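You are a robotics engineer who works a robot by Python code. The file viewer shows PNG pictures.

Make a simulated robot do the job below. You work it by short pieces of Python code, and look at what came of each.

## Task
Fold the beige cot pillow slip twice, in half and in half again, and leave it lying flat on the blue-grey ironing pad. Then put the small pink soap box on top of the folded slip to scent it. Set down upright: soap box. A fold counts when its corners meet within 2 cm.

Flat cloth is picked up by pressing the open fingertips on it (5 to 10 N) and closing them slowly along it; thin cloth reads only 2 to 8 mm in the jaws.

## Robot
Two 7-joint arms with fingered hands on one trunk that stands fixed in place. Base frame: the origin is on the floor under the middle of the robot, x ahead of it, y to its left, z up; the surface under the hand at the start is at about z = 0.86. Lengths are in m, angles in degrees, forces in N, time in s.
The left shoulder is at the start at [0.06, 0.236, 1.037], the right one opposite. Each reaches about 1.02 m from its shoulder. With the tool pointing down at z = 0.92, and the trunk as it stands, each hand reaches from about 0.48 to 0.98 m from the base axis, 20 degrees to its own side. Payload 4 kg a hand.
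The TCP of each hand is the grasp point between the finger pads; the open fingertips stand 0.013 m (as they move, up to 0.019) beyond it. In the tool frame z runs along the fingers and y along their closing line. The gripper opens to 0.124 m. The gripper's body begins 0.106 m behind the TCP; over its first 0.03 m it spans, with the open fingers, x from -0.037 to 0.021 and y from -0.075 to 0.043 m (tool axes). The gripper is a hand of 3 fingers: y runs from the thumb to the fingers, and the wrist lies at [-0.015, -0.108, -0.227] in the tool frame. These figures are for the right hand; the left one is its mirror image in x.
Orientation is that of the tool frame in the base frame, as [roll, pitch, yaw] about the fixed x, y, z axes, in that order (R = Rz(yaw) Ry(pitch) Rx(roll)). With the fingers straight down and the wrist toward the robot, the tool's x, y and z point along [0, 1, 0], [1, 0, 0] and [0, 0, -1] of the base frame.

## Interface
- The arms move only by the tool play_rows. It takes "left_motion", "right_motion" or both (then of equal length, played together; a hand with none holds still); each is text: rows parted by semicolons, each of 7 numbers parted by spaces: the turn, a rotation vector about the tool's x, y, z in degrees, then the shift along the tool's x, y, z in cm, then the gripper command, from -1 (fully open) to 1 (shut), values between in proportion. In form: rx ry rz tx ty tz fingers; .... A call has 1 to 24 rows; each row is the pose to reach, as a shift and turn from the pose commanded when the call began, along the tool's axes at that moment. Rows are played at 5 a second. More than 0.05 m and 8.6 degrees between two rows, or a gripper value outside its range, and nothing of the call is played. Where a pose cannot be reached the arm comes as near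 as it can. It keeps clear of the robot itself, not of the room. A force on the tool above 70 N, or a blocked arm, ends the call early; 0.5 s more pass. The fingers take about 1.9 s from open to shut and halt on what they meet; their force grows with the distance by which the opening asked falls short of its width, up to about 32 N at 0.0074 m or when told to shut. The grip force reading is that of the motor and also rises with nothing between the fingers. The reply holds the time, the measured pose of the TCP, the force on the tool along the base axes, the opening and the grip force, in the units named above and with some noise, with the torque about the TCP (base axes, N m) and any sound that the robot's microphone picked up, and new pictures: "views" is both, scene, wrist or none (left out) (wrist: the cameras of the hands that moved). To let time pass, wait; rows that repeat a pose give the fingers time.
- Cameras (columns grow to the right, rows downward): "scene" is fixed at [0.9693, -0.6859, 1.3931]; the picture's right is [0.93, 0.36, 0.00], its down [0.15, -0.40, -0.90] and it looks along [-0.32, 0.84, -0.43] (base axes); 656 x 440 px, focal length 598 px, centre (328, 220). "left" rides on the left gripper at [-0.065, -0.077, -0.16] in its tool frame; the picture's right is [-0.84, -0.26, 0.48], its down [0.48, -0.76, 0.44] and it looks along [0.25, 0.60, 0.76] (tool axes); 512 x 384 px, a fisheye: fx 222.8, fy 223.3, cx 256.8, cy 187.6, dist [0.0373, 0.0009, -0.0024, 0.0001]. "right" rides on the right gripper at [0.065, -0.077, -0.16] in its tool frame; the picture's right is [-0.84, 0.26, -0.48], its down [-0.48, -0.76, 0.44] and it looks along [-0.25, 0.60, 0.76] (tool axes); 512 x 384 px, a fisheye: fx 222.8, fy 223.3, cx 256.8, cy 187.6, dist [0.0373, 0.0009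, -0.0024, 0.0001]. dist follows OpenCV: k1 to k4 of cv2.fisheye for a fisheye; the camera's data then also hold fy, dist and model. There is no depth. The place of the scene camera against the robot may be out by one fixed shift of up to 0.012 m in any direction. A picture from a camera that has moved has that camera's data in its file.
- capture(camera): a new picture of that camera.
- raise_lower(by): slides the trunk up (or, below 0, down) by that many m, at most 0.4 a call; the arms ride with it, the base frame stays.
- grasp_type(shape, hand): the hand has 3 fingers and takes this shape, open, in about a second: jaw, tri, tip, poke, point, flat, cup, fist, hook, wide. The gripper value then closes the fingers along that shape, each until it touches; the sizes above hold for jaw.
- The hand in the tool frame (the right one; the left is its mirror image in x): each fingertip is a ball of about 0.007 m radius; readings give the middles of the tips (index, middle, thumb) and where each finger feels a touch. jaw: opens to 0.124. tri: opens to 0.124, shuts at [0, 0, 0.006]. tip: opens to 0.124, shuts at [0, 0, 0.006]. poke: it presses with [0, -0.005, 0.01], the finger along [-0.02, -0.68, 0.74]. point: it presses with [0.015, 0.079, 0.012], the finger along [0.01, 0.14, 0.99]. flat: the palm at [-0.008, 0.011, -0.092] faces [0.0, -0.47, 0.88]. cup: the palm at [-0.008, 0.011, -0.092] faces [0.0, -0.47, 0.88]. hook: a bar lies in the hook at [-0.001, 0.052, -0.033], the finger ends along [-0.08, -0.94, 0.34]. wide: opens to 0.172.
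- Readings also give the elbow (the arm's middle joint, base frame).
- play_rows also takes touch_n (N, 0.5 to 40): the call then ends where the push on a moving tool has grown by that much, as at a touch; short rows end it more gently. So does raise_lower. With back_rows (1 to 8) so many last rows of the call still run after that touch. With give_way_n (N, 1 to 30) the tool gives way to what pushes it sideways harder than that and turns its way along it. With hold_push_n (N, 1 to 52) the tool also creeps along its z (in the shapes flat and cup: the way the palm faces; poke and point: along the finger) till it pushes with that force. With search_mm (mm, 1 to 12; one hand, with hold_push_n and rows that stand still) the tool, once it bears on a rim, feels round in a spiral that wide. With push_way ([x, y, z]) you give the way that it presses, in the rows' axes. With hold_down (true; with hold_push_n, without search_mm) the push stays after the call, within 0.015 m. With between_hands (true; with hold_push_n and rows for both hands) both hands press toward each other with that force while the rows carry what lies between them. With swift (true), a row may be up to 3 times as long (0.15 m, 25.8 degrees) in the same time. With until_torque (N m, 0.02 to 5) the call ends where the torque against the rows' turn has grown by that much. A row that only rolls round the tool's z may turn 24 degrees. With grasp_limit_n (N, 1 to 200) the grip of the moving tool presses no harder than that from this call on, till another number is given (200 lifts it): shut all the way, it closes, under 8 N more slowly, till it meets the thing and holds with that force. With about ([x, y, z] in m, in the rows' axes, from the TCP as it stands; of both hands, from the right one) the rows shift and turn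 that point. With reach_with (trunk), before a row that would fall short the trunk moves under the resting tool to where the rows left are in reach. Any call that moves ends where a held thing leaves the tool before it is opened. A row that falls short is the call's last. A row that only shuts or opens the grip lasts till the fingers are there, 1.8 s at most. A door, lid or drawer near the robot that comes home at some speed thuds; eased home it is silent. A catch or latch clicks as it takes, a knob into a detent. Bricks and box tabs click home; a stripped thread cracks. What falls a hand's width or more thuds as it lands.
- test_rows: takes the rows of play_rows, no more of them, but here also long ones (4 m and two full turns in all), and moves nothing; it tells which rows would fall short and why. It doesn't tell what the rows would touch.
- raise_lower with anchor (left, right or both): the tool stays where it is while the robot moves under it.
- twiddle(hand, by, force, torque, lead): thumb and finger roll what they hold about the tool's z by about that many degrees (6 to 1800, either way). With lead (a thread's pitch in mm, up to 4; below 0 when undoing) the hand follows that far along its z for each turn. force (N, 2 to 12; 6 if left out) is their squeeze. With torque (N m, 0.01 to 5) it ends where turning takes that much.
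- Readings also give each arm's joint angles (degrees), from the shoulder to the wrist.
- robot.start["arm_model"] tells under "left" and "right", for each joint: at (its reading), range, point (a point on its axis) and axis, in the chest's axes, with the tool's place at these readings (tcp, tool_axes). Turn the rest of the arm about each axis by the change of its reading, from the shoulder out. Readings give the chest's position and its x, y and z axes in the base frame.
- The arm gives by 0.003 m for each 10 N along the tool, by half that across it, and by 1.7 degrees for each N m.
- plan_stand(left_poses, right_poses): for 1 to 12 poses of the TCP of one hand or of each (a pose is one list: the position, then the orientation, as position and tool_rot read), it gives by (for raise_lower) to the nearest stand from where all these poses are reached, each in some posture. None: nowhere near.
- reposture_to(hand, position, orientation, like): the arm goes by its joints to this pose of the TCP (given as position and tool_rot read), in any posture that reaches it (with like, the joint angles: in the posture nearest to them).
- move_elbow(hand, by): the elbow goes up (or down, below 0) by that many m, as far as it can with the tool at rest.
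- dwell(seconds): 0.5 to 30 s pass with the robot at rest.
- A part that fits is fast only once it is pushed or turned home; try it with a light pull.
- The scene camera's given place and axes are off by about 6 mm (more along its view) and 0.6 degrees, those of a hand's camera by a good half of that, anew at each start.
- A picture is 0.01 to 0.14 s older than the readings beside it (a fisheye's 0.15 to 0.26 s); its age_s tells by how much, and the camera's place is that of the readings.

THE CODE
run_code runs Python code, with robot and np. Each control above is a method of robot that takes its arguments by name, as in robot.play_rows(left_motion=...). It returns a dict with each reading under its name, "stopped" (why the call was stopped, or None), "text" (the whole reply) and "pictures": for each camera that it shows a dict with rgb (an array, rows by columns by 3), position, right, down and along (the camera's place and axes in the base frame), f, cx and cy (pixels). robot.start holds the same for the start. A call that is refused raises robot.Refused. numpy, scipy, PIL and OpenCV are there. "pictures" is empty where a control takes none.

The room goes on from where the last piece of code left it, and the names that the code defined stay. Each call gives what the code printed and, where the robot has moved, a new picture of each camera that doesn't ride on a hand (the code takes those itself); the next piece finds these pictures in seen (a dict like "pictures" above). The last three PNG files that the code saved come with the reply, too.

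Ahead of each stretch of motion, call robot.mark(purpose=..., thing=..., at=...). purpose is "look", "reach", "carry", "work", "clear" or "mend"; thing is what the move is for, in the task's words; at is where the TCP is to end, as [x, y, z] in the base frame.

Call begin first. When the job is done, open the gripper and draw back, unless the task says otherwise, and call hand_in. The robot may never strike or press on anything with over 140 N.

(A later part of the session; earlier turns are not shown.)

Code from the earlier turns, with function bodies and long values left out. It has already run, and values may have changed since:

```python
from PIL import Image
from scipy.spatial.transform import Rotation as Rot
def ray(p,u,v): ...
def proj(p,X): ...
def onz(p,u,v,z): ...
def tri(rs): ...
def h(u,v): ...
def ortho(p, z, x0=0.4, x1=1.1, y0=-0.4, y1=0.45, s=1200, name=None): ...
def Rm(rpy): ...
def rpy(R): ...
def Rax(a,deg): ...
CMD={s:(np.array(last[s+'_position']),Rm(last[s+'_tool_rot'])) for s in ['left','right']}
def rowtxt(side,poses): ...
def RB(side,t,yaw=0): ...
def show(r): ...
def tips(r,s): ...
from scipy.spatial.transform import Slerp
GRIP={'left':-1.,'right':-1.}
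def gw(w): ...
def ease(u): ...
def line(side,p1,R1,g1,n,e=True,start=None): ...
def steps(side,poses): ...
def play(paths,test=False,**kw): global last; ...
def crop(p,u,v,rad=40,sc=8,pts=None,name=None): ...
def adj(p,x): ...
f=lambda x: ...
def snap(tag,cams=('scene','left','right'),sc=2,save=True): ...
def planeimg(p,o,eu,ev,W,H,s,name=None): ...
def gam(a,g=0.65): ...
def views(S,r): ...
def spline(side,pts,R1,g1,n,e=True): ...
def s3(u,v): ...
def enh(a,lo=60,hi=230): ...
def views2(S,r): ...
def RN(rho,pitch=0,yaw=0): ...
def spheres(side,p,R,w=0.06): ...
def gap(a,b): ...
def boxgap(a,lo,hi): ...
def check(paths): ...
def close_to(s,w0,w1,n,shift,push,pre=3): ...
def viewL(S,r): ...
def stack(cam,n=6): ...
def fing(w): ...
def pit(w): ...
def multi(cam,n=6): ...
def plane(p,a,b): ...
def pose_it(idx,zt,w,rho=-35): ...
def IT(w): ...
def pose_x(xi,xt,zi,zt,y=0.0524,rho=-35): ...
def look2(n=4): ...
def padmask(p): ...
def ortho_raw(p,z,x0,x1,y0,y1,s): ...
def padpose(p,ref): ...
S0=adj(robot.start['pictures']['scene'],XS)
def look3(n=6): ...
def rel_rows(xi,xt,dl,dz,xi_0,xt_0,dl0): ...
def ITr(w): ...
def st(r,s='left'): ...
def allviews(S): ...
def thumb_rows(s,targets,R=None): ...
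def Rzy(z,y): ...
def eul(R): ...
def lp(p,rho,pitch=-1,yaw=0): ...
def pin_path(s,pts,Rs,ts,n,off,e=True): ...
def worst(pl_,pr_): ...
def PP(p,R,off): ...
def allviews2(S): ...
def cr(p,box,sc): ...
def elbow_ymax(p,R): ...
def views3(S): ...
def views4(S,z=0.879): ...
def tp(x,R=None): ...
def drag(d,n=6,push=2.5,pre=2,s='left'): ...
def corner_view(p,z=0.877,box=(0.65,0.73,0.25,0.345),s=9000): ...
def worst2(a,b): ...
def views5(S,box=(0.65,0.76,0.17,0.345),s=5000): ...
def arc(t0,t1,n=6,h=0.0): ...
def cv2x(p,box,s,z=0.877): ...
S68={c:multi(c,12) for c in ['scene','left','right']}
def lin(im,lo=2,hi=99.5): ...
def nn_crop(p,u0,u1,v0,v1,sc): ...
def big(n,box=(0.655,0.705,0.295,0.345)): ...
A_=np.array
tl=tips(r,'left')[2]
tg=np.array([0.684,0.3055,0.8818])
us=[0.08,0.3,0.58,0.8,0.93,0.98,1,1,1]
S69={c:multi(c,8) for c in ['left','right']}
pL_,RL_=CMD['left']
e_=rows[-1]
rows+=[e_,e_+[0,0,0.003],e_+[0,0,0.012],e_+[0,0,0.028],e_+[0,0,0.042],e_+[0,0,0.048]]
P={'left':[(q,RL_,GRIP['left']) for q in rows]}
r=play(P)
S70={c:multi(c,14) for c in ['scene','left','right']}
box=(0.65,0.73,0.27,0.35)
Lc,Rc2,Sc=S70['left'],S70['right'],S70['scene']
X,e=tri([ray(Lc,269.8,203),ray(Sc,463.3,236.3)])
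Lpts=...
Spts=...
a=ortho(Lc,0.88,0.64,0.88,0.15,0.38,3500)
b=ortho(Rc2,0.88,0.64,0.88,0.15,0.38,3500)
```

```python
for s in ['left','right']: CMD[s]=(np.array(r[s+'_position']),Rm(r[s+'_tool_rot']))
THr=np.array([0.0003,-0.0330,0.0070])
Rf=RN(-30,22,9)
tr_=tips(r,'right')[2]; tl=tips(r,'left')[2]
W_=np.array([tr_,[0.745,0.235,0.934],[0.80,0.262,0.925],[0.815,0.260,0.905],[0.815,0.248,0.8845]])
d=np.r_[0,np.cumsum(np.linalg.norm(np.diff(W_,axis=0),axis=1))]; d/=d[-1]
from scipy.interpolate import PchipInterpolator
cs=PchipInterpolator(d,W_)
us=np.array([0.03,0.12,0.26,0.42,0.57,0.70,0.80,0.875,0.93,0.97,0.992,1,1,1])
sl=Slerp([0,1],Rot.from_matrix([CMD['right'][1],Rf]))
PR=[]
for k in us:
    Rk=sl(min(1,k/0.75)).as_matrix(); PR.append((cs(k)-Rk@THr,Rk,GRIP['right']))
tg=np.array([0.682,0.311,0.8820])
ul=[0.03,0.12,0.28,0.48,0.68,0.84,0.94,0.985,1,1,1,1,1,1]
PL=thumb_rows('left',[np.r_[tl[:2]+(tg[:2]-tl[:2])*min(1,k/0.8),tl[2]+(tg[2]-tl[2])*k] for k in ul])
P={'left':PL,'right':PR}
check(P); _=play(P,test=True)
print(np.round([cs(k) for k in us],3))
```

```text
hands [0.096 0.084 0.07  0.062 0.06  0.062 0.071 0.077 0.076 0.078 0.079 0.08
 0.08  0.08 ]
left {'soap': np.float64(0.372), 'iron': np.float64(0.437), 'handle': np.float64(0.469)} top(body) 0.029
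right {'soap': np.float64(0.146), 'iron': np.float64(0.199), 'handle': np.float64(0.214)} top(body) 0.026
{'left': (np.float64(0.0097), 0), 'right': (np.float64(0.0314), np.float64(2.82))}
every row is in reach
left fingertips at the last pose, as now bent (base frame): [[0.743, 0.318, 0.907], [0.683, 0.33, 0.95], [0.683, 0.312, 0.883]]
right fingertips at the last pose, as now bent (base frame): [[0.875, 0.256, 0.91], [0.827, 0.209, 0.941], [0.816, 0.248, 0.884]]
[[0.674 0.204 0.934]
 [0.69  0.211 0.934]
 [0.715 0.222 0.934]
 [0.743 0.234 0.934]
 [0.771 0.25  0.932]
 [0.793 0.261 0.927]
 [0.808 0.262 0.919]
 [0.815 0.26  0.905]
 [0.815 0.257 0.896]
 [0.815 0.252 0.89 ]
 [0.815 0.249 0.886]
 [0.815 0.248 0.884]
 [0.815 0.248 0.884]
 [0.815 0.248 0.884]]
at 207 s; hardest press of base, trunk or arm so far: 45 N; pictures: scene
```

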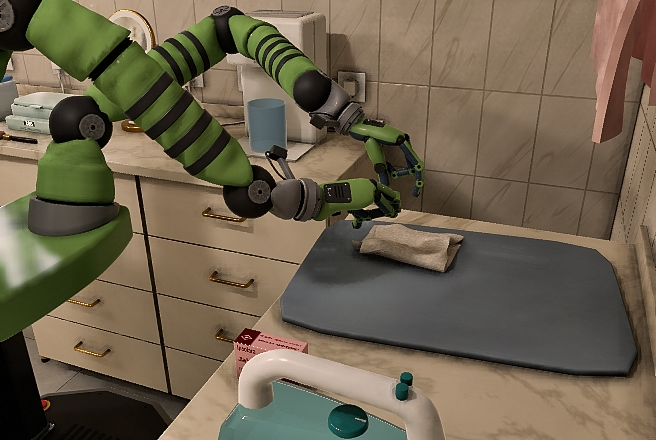

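```python
W_=np.array([tr_,[0.743,0.235,0.934],[0.795,0.262,0.926],[0.809,0.260,0.907],[0.810,0.248,0.8842]])
d=np.r_[0,np.cumsum(np.linalg.norm(np.diff(W_,axis=0),axis=1))]; d/=d[-1]
cs=PchipInterpolator(d,W_)
PR=[]
for k in us:
    Rk=sl(min(1,k/0.75)).as_matrix(); PR.append((cs(k)-Rk@THr,Rk,GRIP['right']))
P={'left':PL,'right':PR}
robot.mark(purpose='reach',thing='pillow slip',at=list(map(float,PR[-1][0])))
r=play(P)
st(r,'left');st(r,'right')
S71={c:multi(c,8) for c in ['scene','left','right']}
def views6(S):
    TP=np.vstack([tips(r,'left')[[0,2]],tips(r,'right')[[0,2]]])
    Image.fromarray(gam(crop(S['scene'],415,245,65,8,TP),0.8)).save('a.png')
    a=ortho(S['left'],0.879,0.64,0.88,0.14,0.37,3500); b=ortho(S['right'],0.879,0.64,0.88,0.14,0.37,3500)
    Image.fromarray(gam(np.hstack([a,b]),0.8)).save('o.png')
    Image.fromarray(gam(S['right']['rgb'],0.85)).resize((1280,960),Image.LANCZOS).save('b.png')
views6(S71)
```

```text
left idx [0.7426 0.3175 0.907 ] thb [0.6819 0.3109 0.8829] w 0.0496 F [0.0, -0.3, -0.1] tq [0.01, 0.02, -0.01] grip 0.1 touch None | None
  pos [0.7108, 0.3145, 0.9007] [159.8, 7.6, 92.9] cmd [0.7109 0.3146 0.8998]
right idx [0.8689 0.2584 0.9079] thb [0.8093 0.2498 0.8828] w 0.049 F [0.3, 0.2, -0.5] tq [-0.04, 0.01, 0.01] grip 0.1 touch None | None
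  pos [0.8387, 0.2511, 0.8999] [155.0, -27.7, 111.2] cmd [0.8386 0.2487 0.902 ]
at 210 s; hardest press of base, trunk or arm so far: 45 N; pictures: scene, a.png, o.png, b.png
```

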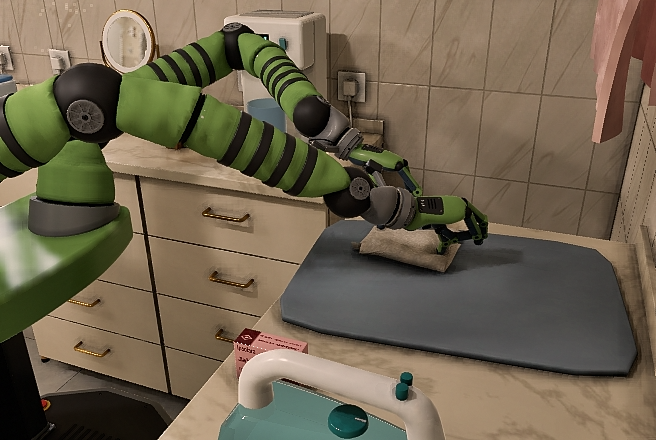

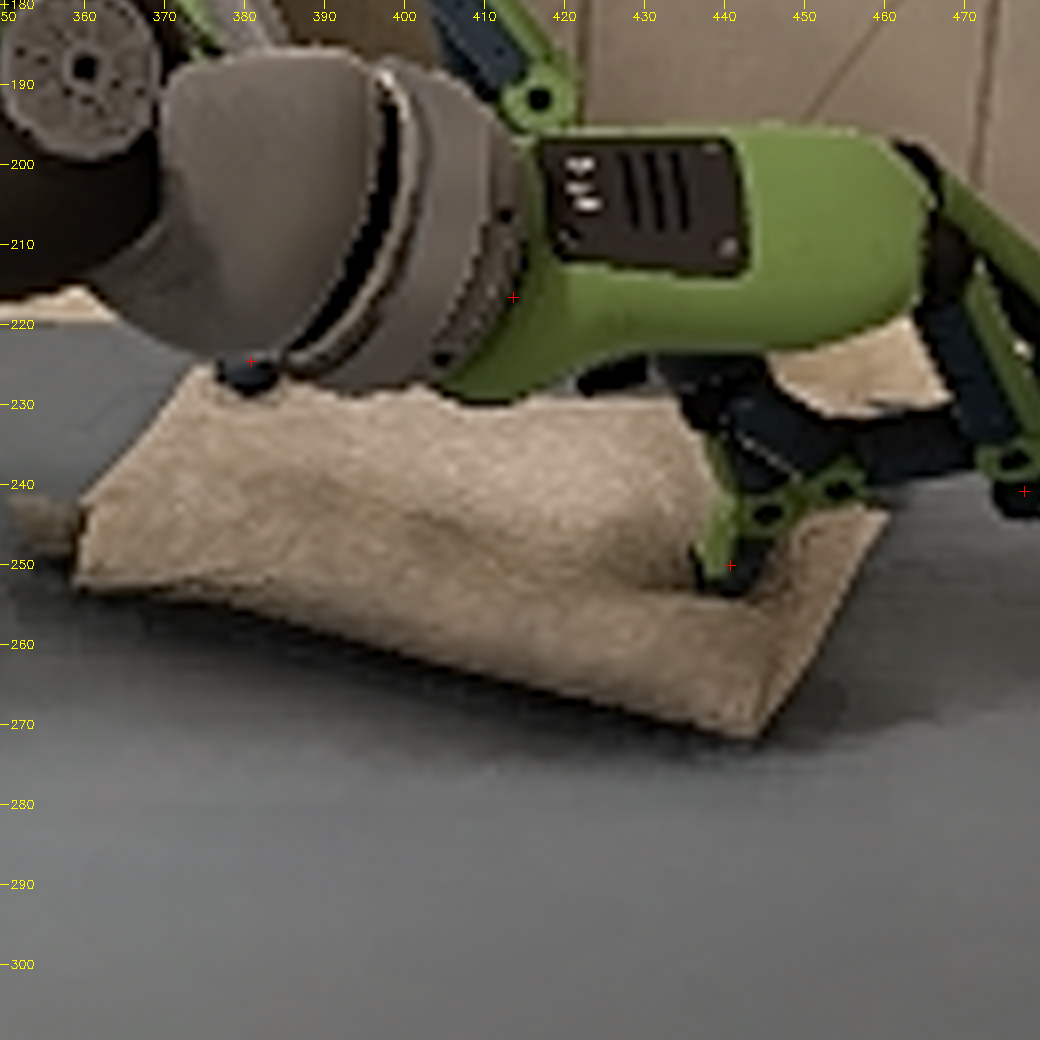

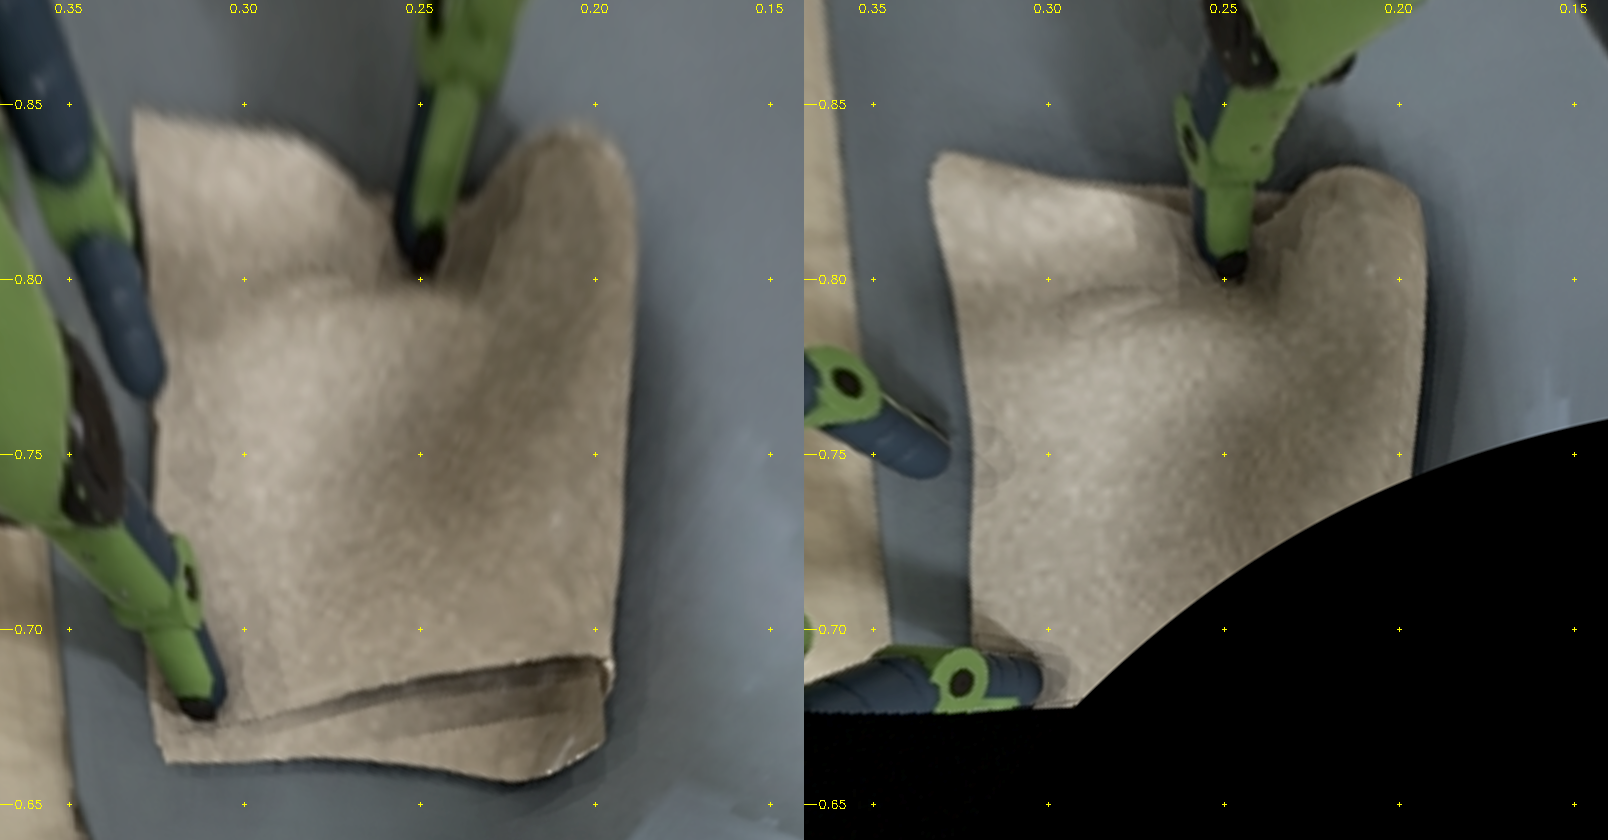

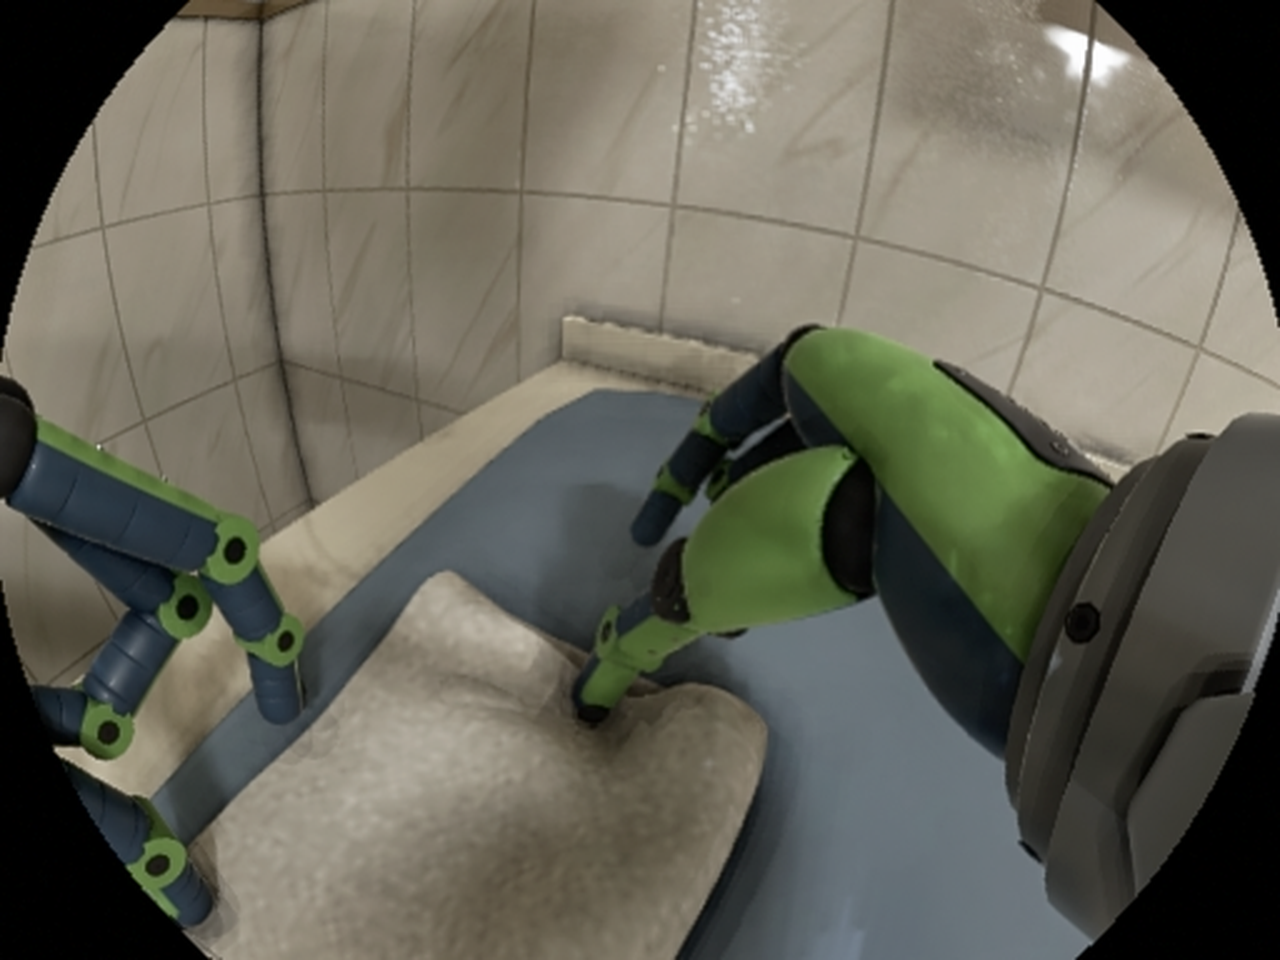

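```python
pL_,RL_=CMD['left']; pR_,RR_=CMD['right']
rows=[pR_+np.array([0,-0.0005,-0.0006]),pR_+np.array([0,-0.0015,-0.0011])]
for k in ease(np.arange(1,11)/10): rows.append(pR_+np.array([-0.001*k,-0.0015-0.031*k,-0.0011]))
rows+=[rows[-1]]*2
P={'right':[(q,RR_,GRIP['right']) for q in rows],'left':[(pL_+np.array([0,0,-0.0014]),RL_,GRIP['left'])]*len(rows)}
robot.mark(purpose='work',thing='pillow slip',at=list(map(float,rows[-1])))
r=play(P)
st(r,'left');st(r,'right')
S72={c:multi(c,8) for c in ['scene','left','right']}
views6(S72)
print(padpose(S72['scene'],S0))
```

```text
left idx [0.7424 0.3182 0.9062] thb [0.6817 0.3116 0.8821] w 0.0487 F [0.3, -0.6, 1.3] tq [-0.02, 0.0, -0.01] grip 0.1 touch None | None
  pos [0.7106, 0.3152, 0.8999] [159.8, 7.6, 92.9] cmd [0.7109 0.3146 0.8984]
right idx [0.8679 0.2238 0.9089] thb [0.8083 0.2153 0.884 ] w 0.049 F [-0.9, 2.3, 2.5] tq [0.03, 0.09, -0.06] grip 0.0 touch None | None
  pos [0.8377, 0.2165, 0.901] [155.1, -27.8, 111.0] cmd [0.8376 0.2162 0.9009]
[1.9  0.86 1.22]
at 213 s; hardest press of base, trunk or arm so far: 45 N; pictures: scene, a.png, o.png, b.png
```

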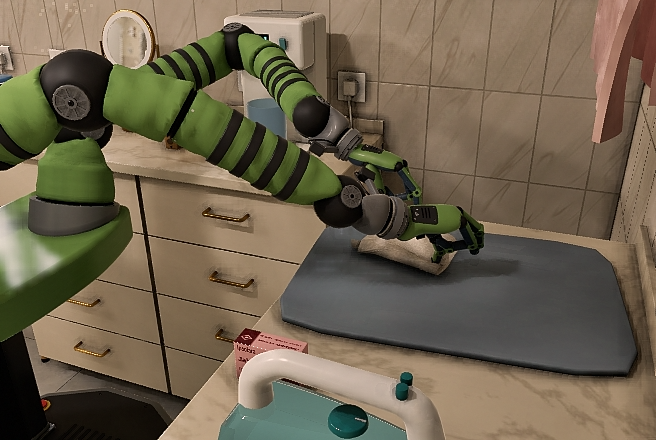

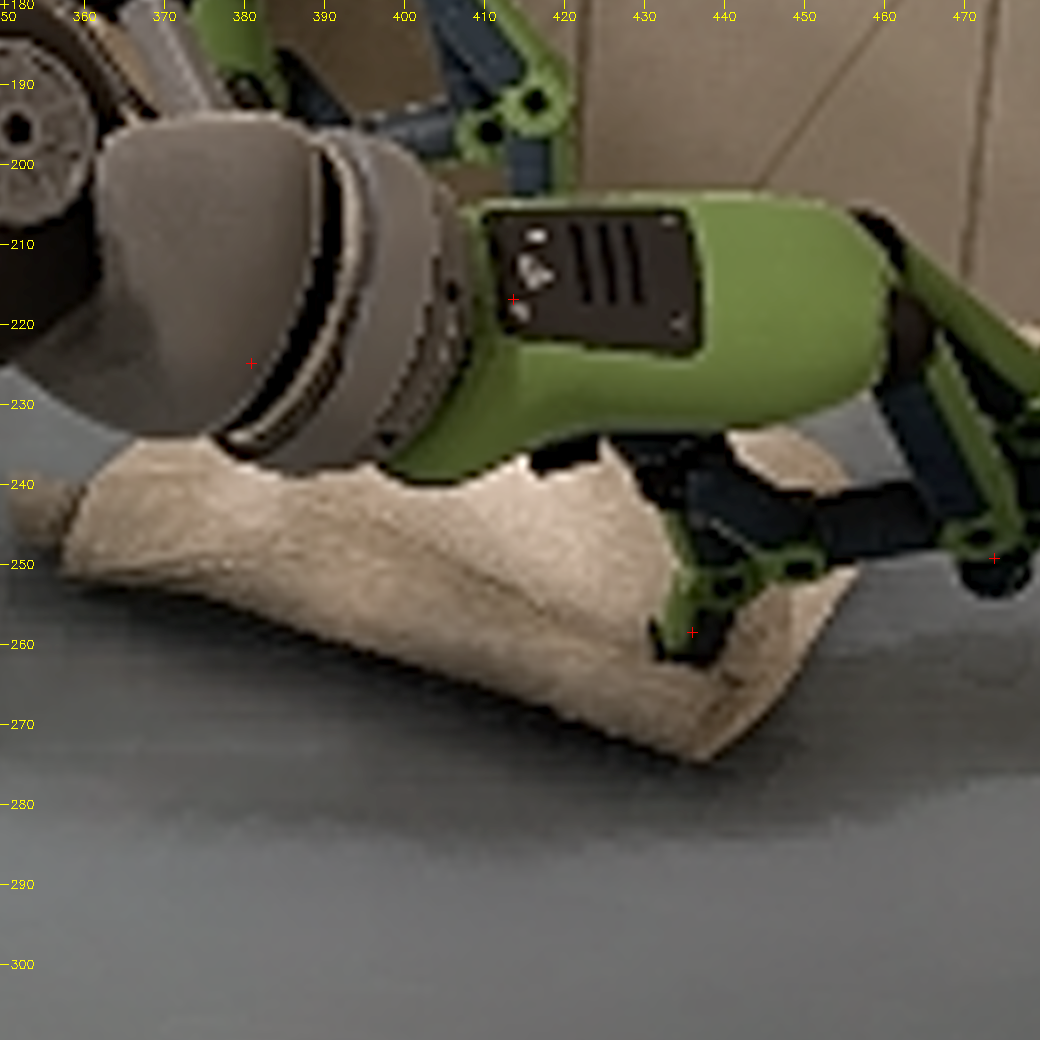

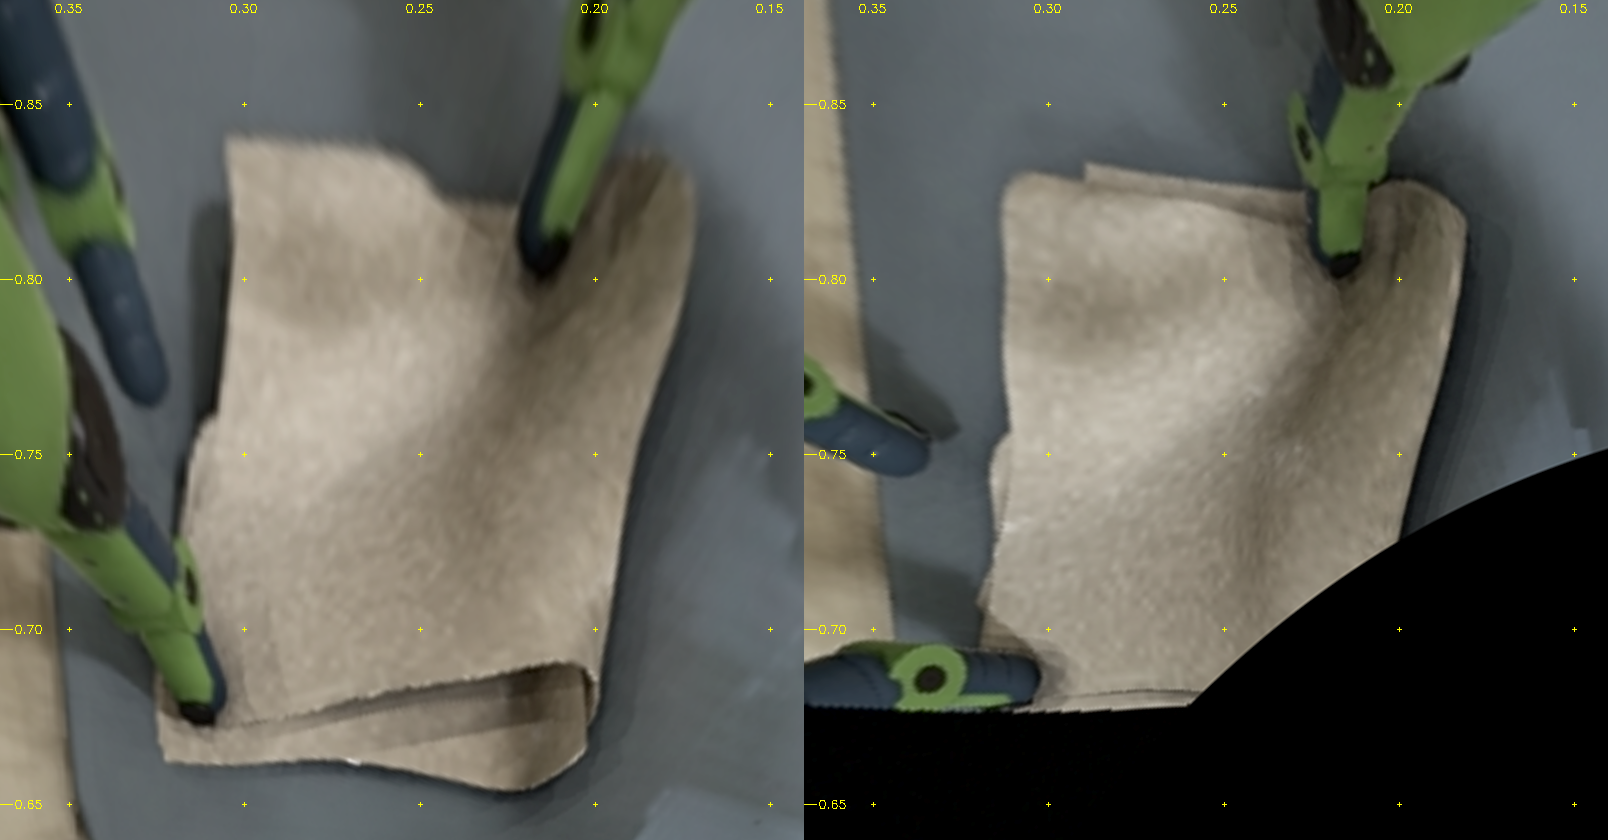

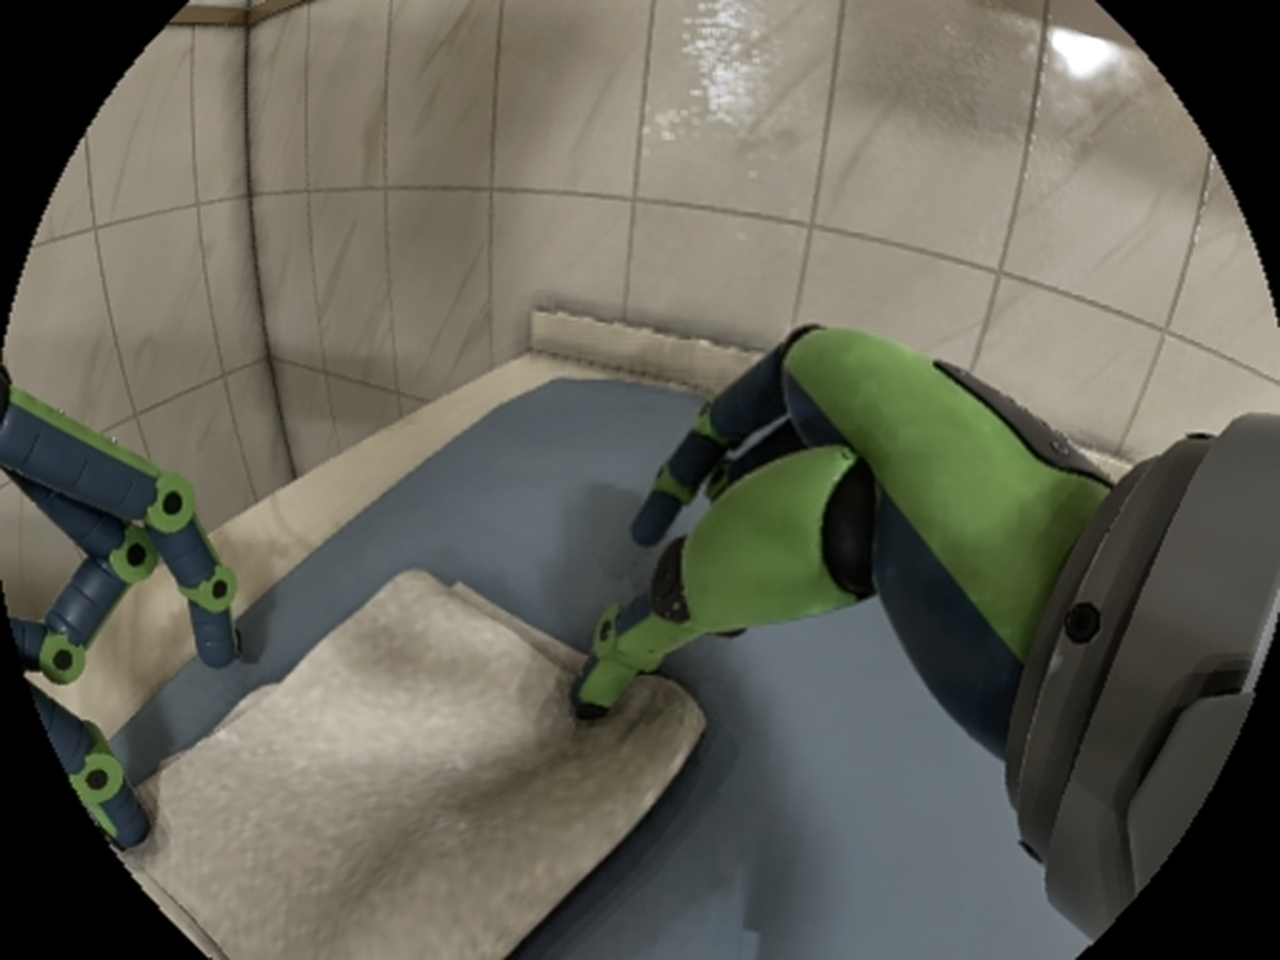

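```python
CMD['right']=(np.array(r['right_position']),Rm(r['right_tool_rot']))
pR_,RR_=CMD['right']
rows=[pR_+A_(d_) for d_ in ([0,0,0.003],[0,-0.001,0.010],[0,-0.003,0.020],[-0.002,-0.008,0.032],[-0.005,-0.016,0.044],[-0.008,-0.024,0.052],[-0.009,-0.027,0.055])]
P={'right':[(q,RR_,GRIP['right']) for q in rows]}
robot.mark(purpose='clear',thing='pillow slip',at=list(map(float,rows[-1])))
r=play(P)
st(r,'left');st(r,'right')
S73={c:multi(c,10) for c in ['scene','left','right']}
views6(S73)
```

```text
left idx [0.7424 0.3183 0.9062] thb [0.6817 0.3117 0.8821] w 0.049 F [0.0, -0.4, 1.9] tq [-0.01, 0.05, -0.02] grip 0.1 touch None | None
  pos [0.7106, 0.3153, 0.8999] [159.8, 7.6, 92.9] cmd [0.7109 0.3146 0.8984]
right idx [0.8588 0.1963 0.9634] thb [0.7993 0.1878 0.9366] w 0.0498 F [-0.6, -0.1, -0.8] tq [-0.03, -0.02, 0.01] grip 0.1 touch None | None
  pos [0.8286, 0.189, 0.9554] [154.9, -27.7, 111.2] cmd [0.8287 0.1895 0.956 ]
at 214 s; hardest press of base, trunk or arm so far: 45 N; pictures: scene, a.png, o.png, b.png
```

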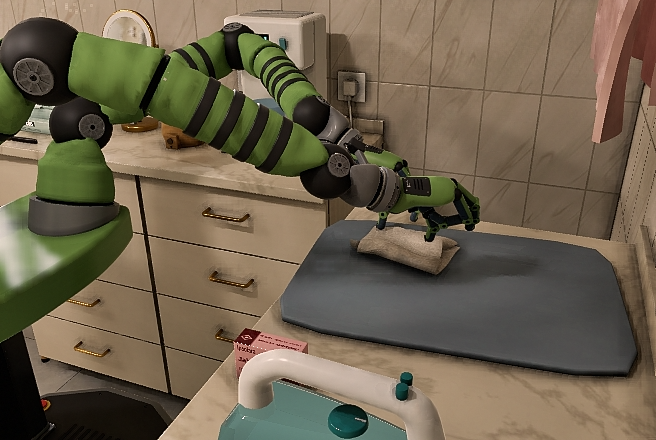

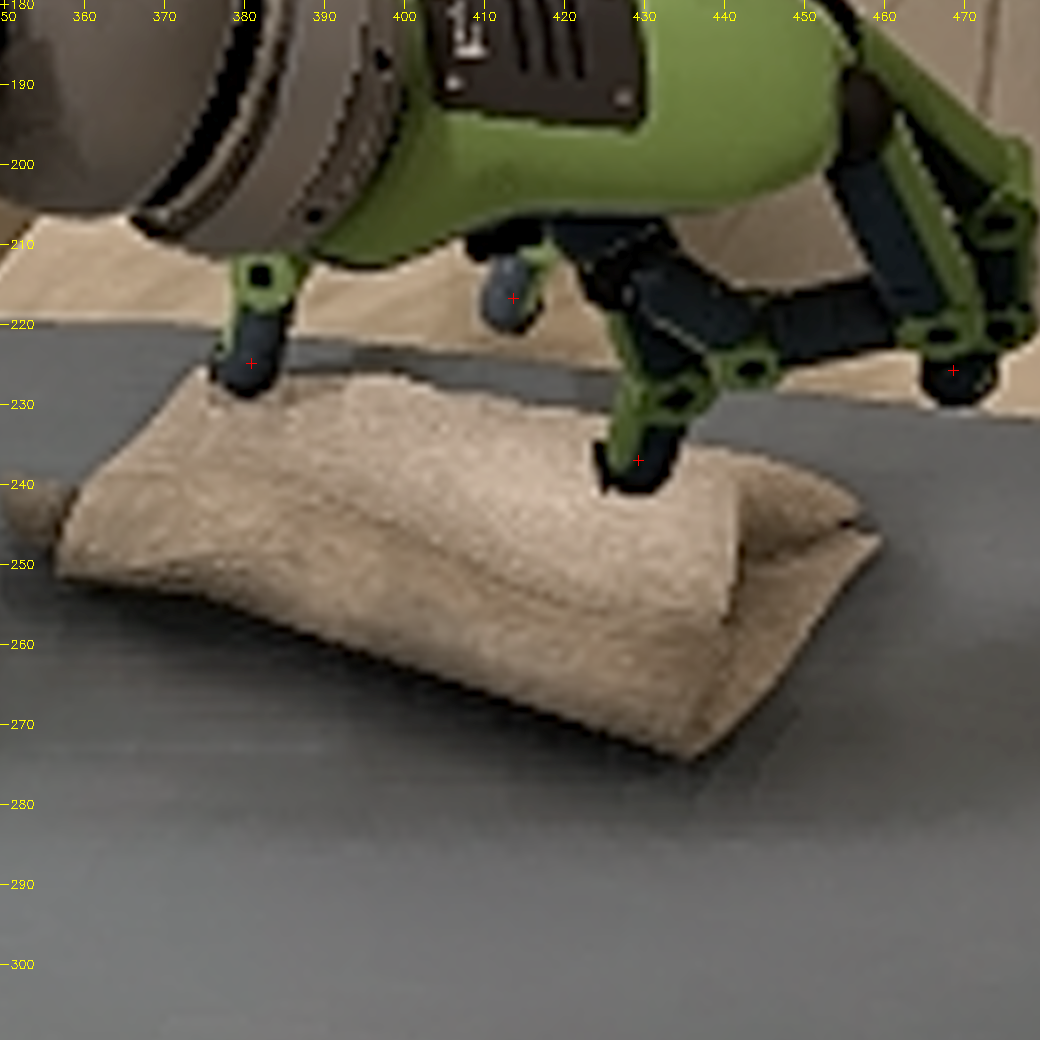

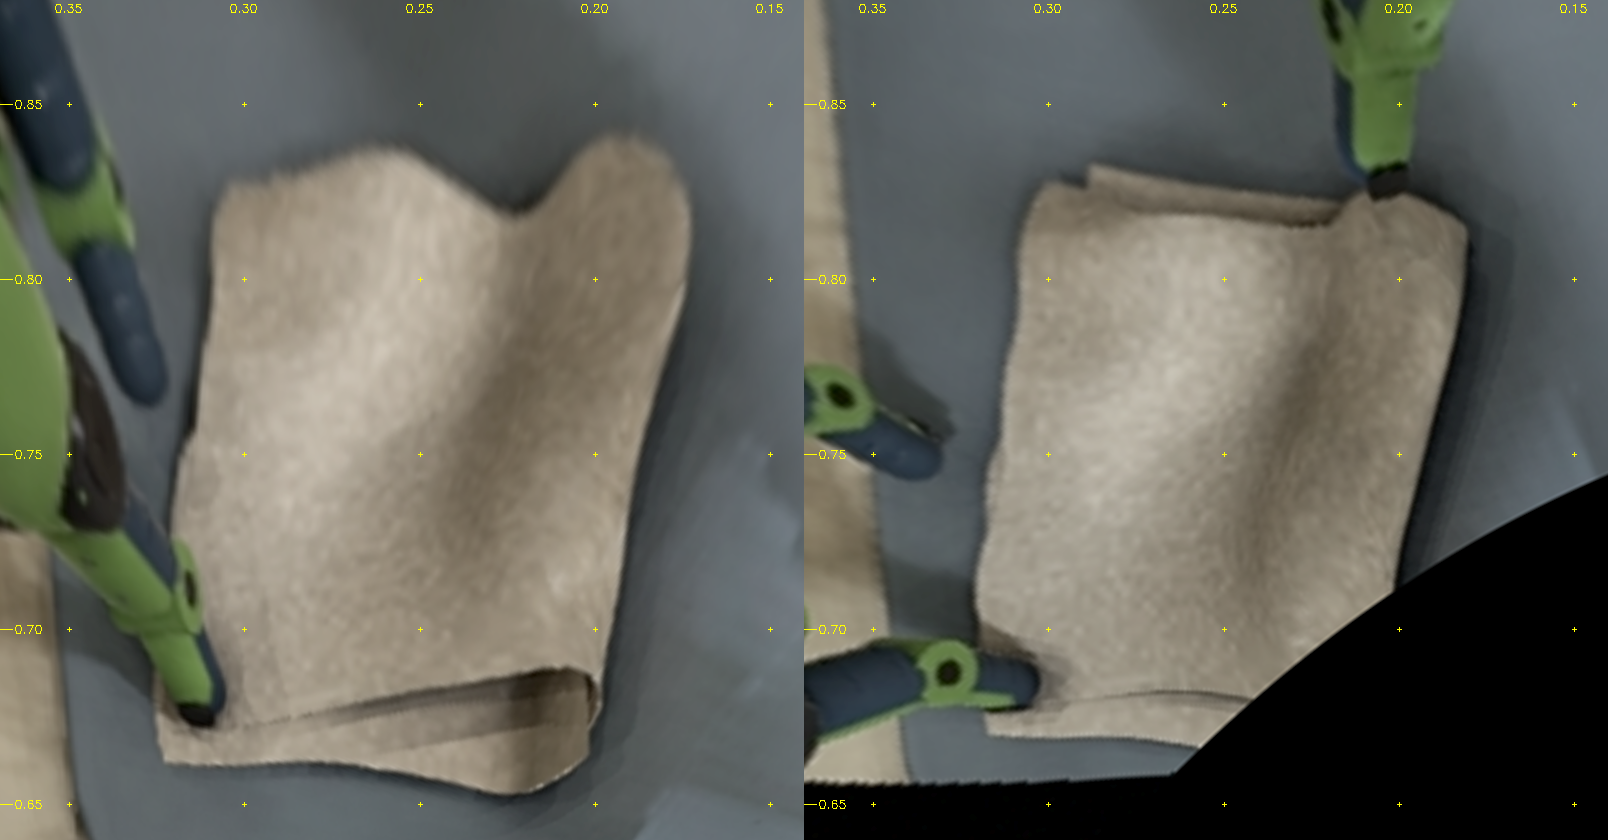

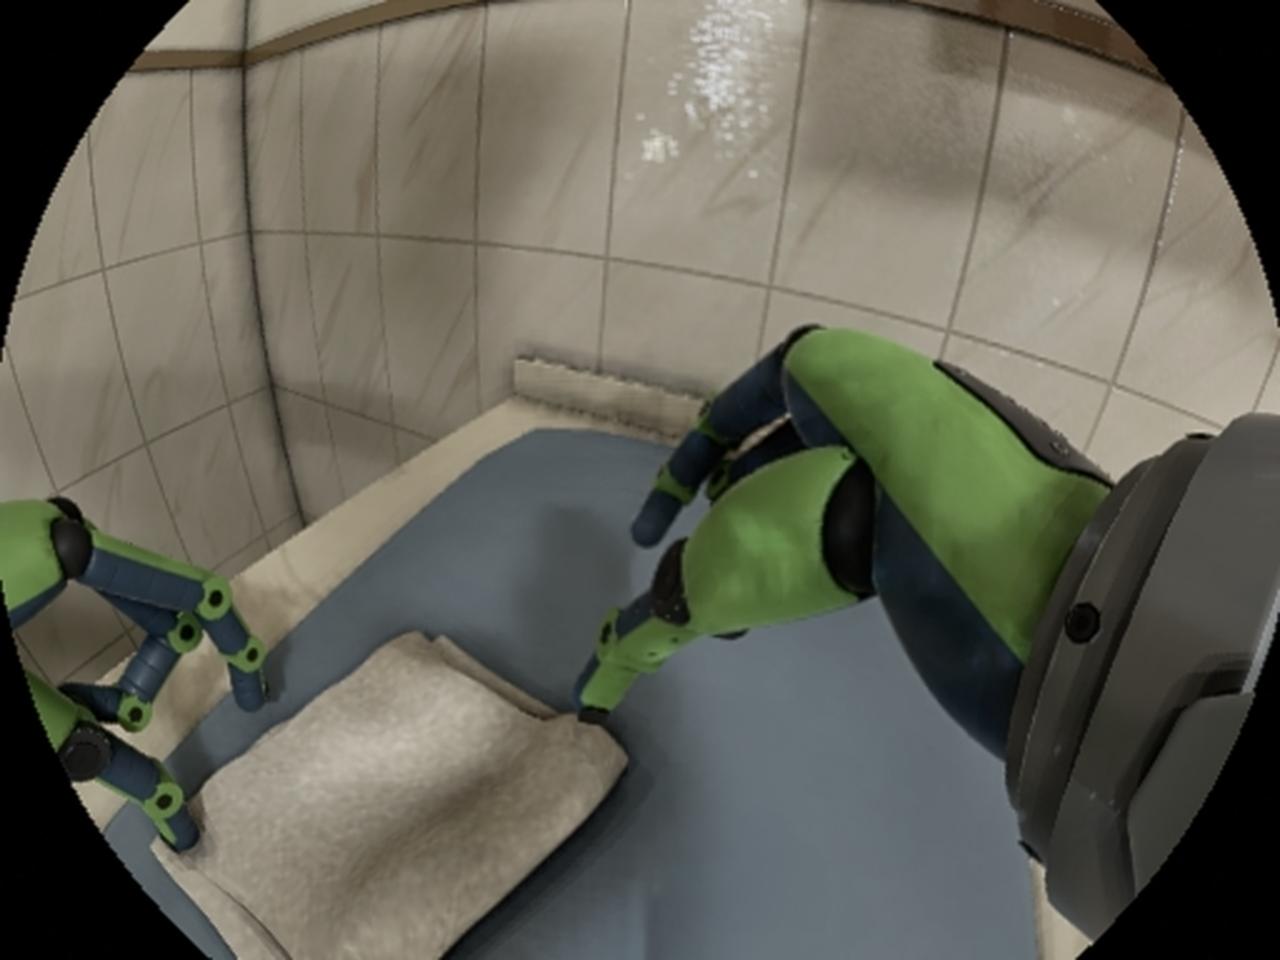

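```python
R73=multi('right',20); Sc=multi('scene',16); L73=multi('left',12)
a=gam(crop(R73,172,262,24,16),0.8); b=gam(crop(Sc,450,245,24,16),0.8)
Image.fromarray(np.hstack([a,b])).save('o.png')
print(proj(L73,[[0.828,0.305,0.879]]))
u,v=proj(L73,[[0.828,0.305,0.879]])[0]
Image.fromarray(gam(crop(L73,u+8,v,24,16),0.8)).save('a.png')
```

```text
[[270.76597854 175.85213735]]
at 214 s; hardest press of base, trunk or arm so far: 45 N; pictures: o.png, a.png
```

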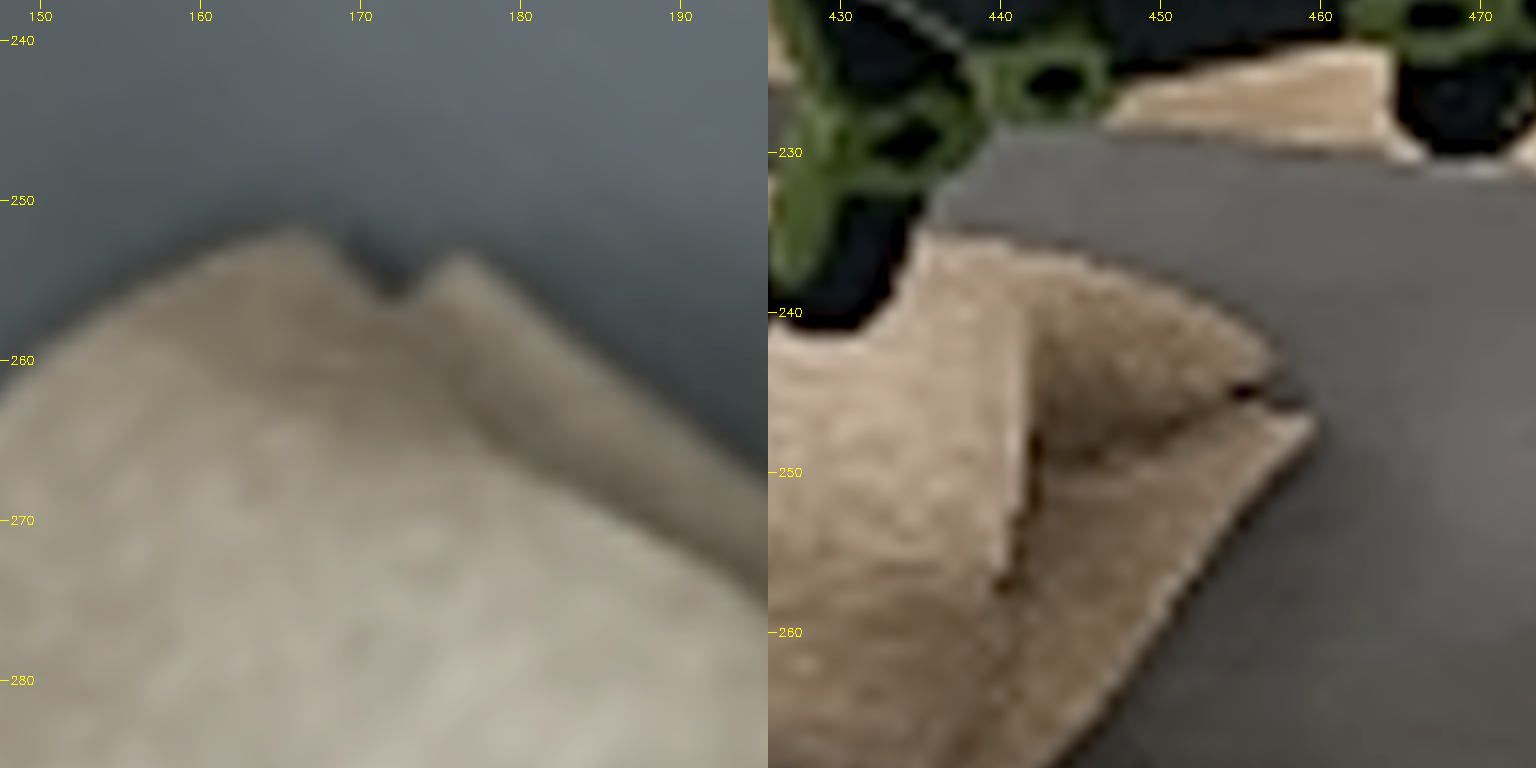

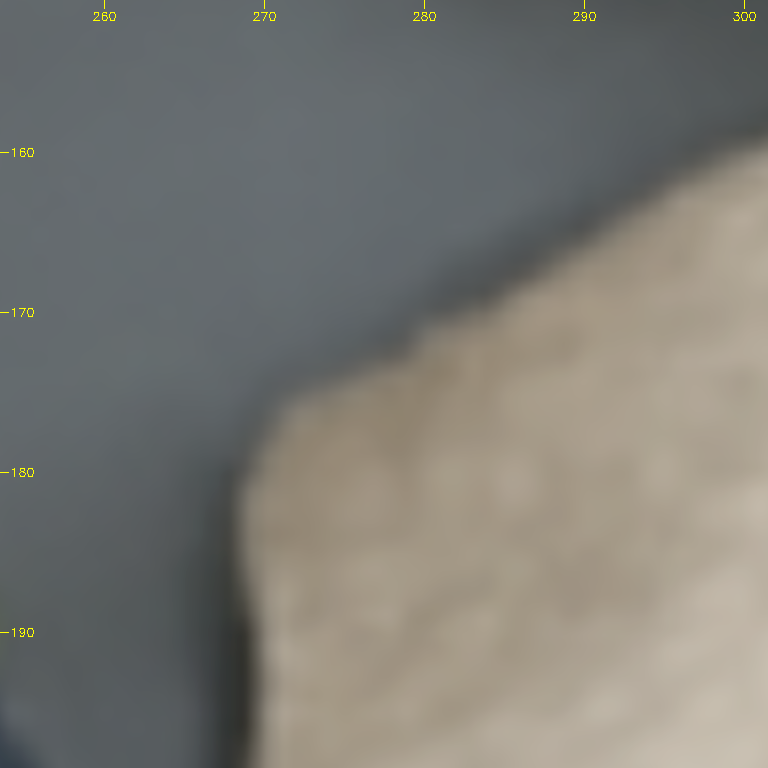

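```python
Cc,e=tri([ray(R73,166.5,252),ray(Sc,457.5,243),ray(L73,271.3,175.5)]); print('C',Cc.round(4),np.round(e,4))
Dd,e=tri([ray(R73,176.3,253),ray(Sc,459.8,246.7),ray(L73,280,170.5)]); print('D',Dd.round(4),np.round(e,4))
print(np.linalg.norm(Cc-Dd))
for z in (0.875,0.878):
    print(z,[np.round(onz(p,*a,z)-onz(p,*b,z),4) for p,a,b in ((R73,(166.5,252),(176.3,253)),(Sc,(457.5,243),(459.8,246.7)),(L73,(271.3,175.5),(280,170.5)))])
# ridge on far edge
for (a,b) in [((185,270),(306,158.5))]:
    pass
print('ridge',[ (z,onz(R73,185,270,z).round(3)) for z in (0.88,0.89,0.9)])
print(tri([ray(Sc,441.5,238),ray(L73,303,158.5)]))
```

```text
C [0.8303 0.3034 0.8758] [0.0008 0.0014 0.0021]
D [0.8362 0.2915 0.8749] [0.0002 0.0009 0.0011]
0.013275692973253582
0.875 [array([-0.0055,  0.0116,  0.    ]), array([-0.0064,  0.0129,  0.    ]), array([-0.0034,  0.0131,  0.    ])]
0.878 [array([-0.0054,  0.0115,  0.    ]), array([-0.0064,  0.0128,  0.    ]), array([-0.0034,  0.0128,  0.    ])]
ridge [(0.88, array([0.817, 0.263, 0.88 ])), (0.89, array([0.812, 0.257, 0.89 ])), (0.9, array([0.806, 0.252, 0.9  ]))]
(array([0.80613685, 0.25913817, 0.90006123]), [np.float64(0.0019487568987628832), np.float64(0.0019487568987630111)])
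at 214 s; hardest press of base, trunk or arm so far: 45 N; pictures: none, as the robot has not moved
```

```python
CMD['left']=(np.array(r['left_position']),Rm(r['left_tool_rot']))
pL_,RL_=CMD['left']
rows=[pL_+A_([0,0,h]) for h in (0.003,0.011,0.026,0.042,0.053,0.057)]
P={'left':[(q,RL_,GRIP['left']) for q in rows]}
check(P)
robot.mark(purpose='clear',thing='pillow slip',at=list(map(float,rows[-1])))
r=play(P)
st(r,'left')
S74={c:multi(c,14) for c in ['scene','left','right']}
views6(S74)
box=(0.65,0.73,0.27,0.35)
Image.fromarray(np.hstack([corner_view(p,0.877,box,6500) for p in (S70['left'],S74['left'],S74['right'])])).save('b.png')
```

```text
hands [0.12  0.118 0.115 0.112 0.112 0.112]
left {'soap': np.float64(0.374), 'iron': np.float64(0.438), 'handle': np.float64(0.47)} top(body) 0.032
left idx [0.7436 0.3187 0.9629] thb [0.6829 0.3121 0.9388] w 0.049 F [0.5, -0.3, -0.8] tq [-0.03, 0.04, -0.03] grip 0.0 touch None | None
  pos [0.7118, 0.3157, 0.9566] [159.8, 7.6, 92.9] cmd [0.7106 0.3153 0.9569]
at 216 s; hardest press of base, trunk or arm so far: 45 N; pictures: scene, a.png, o.png, b.png
```

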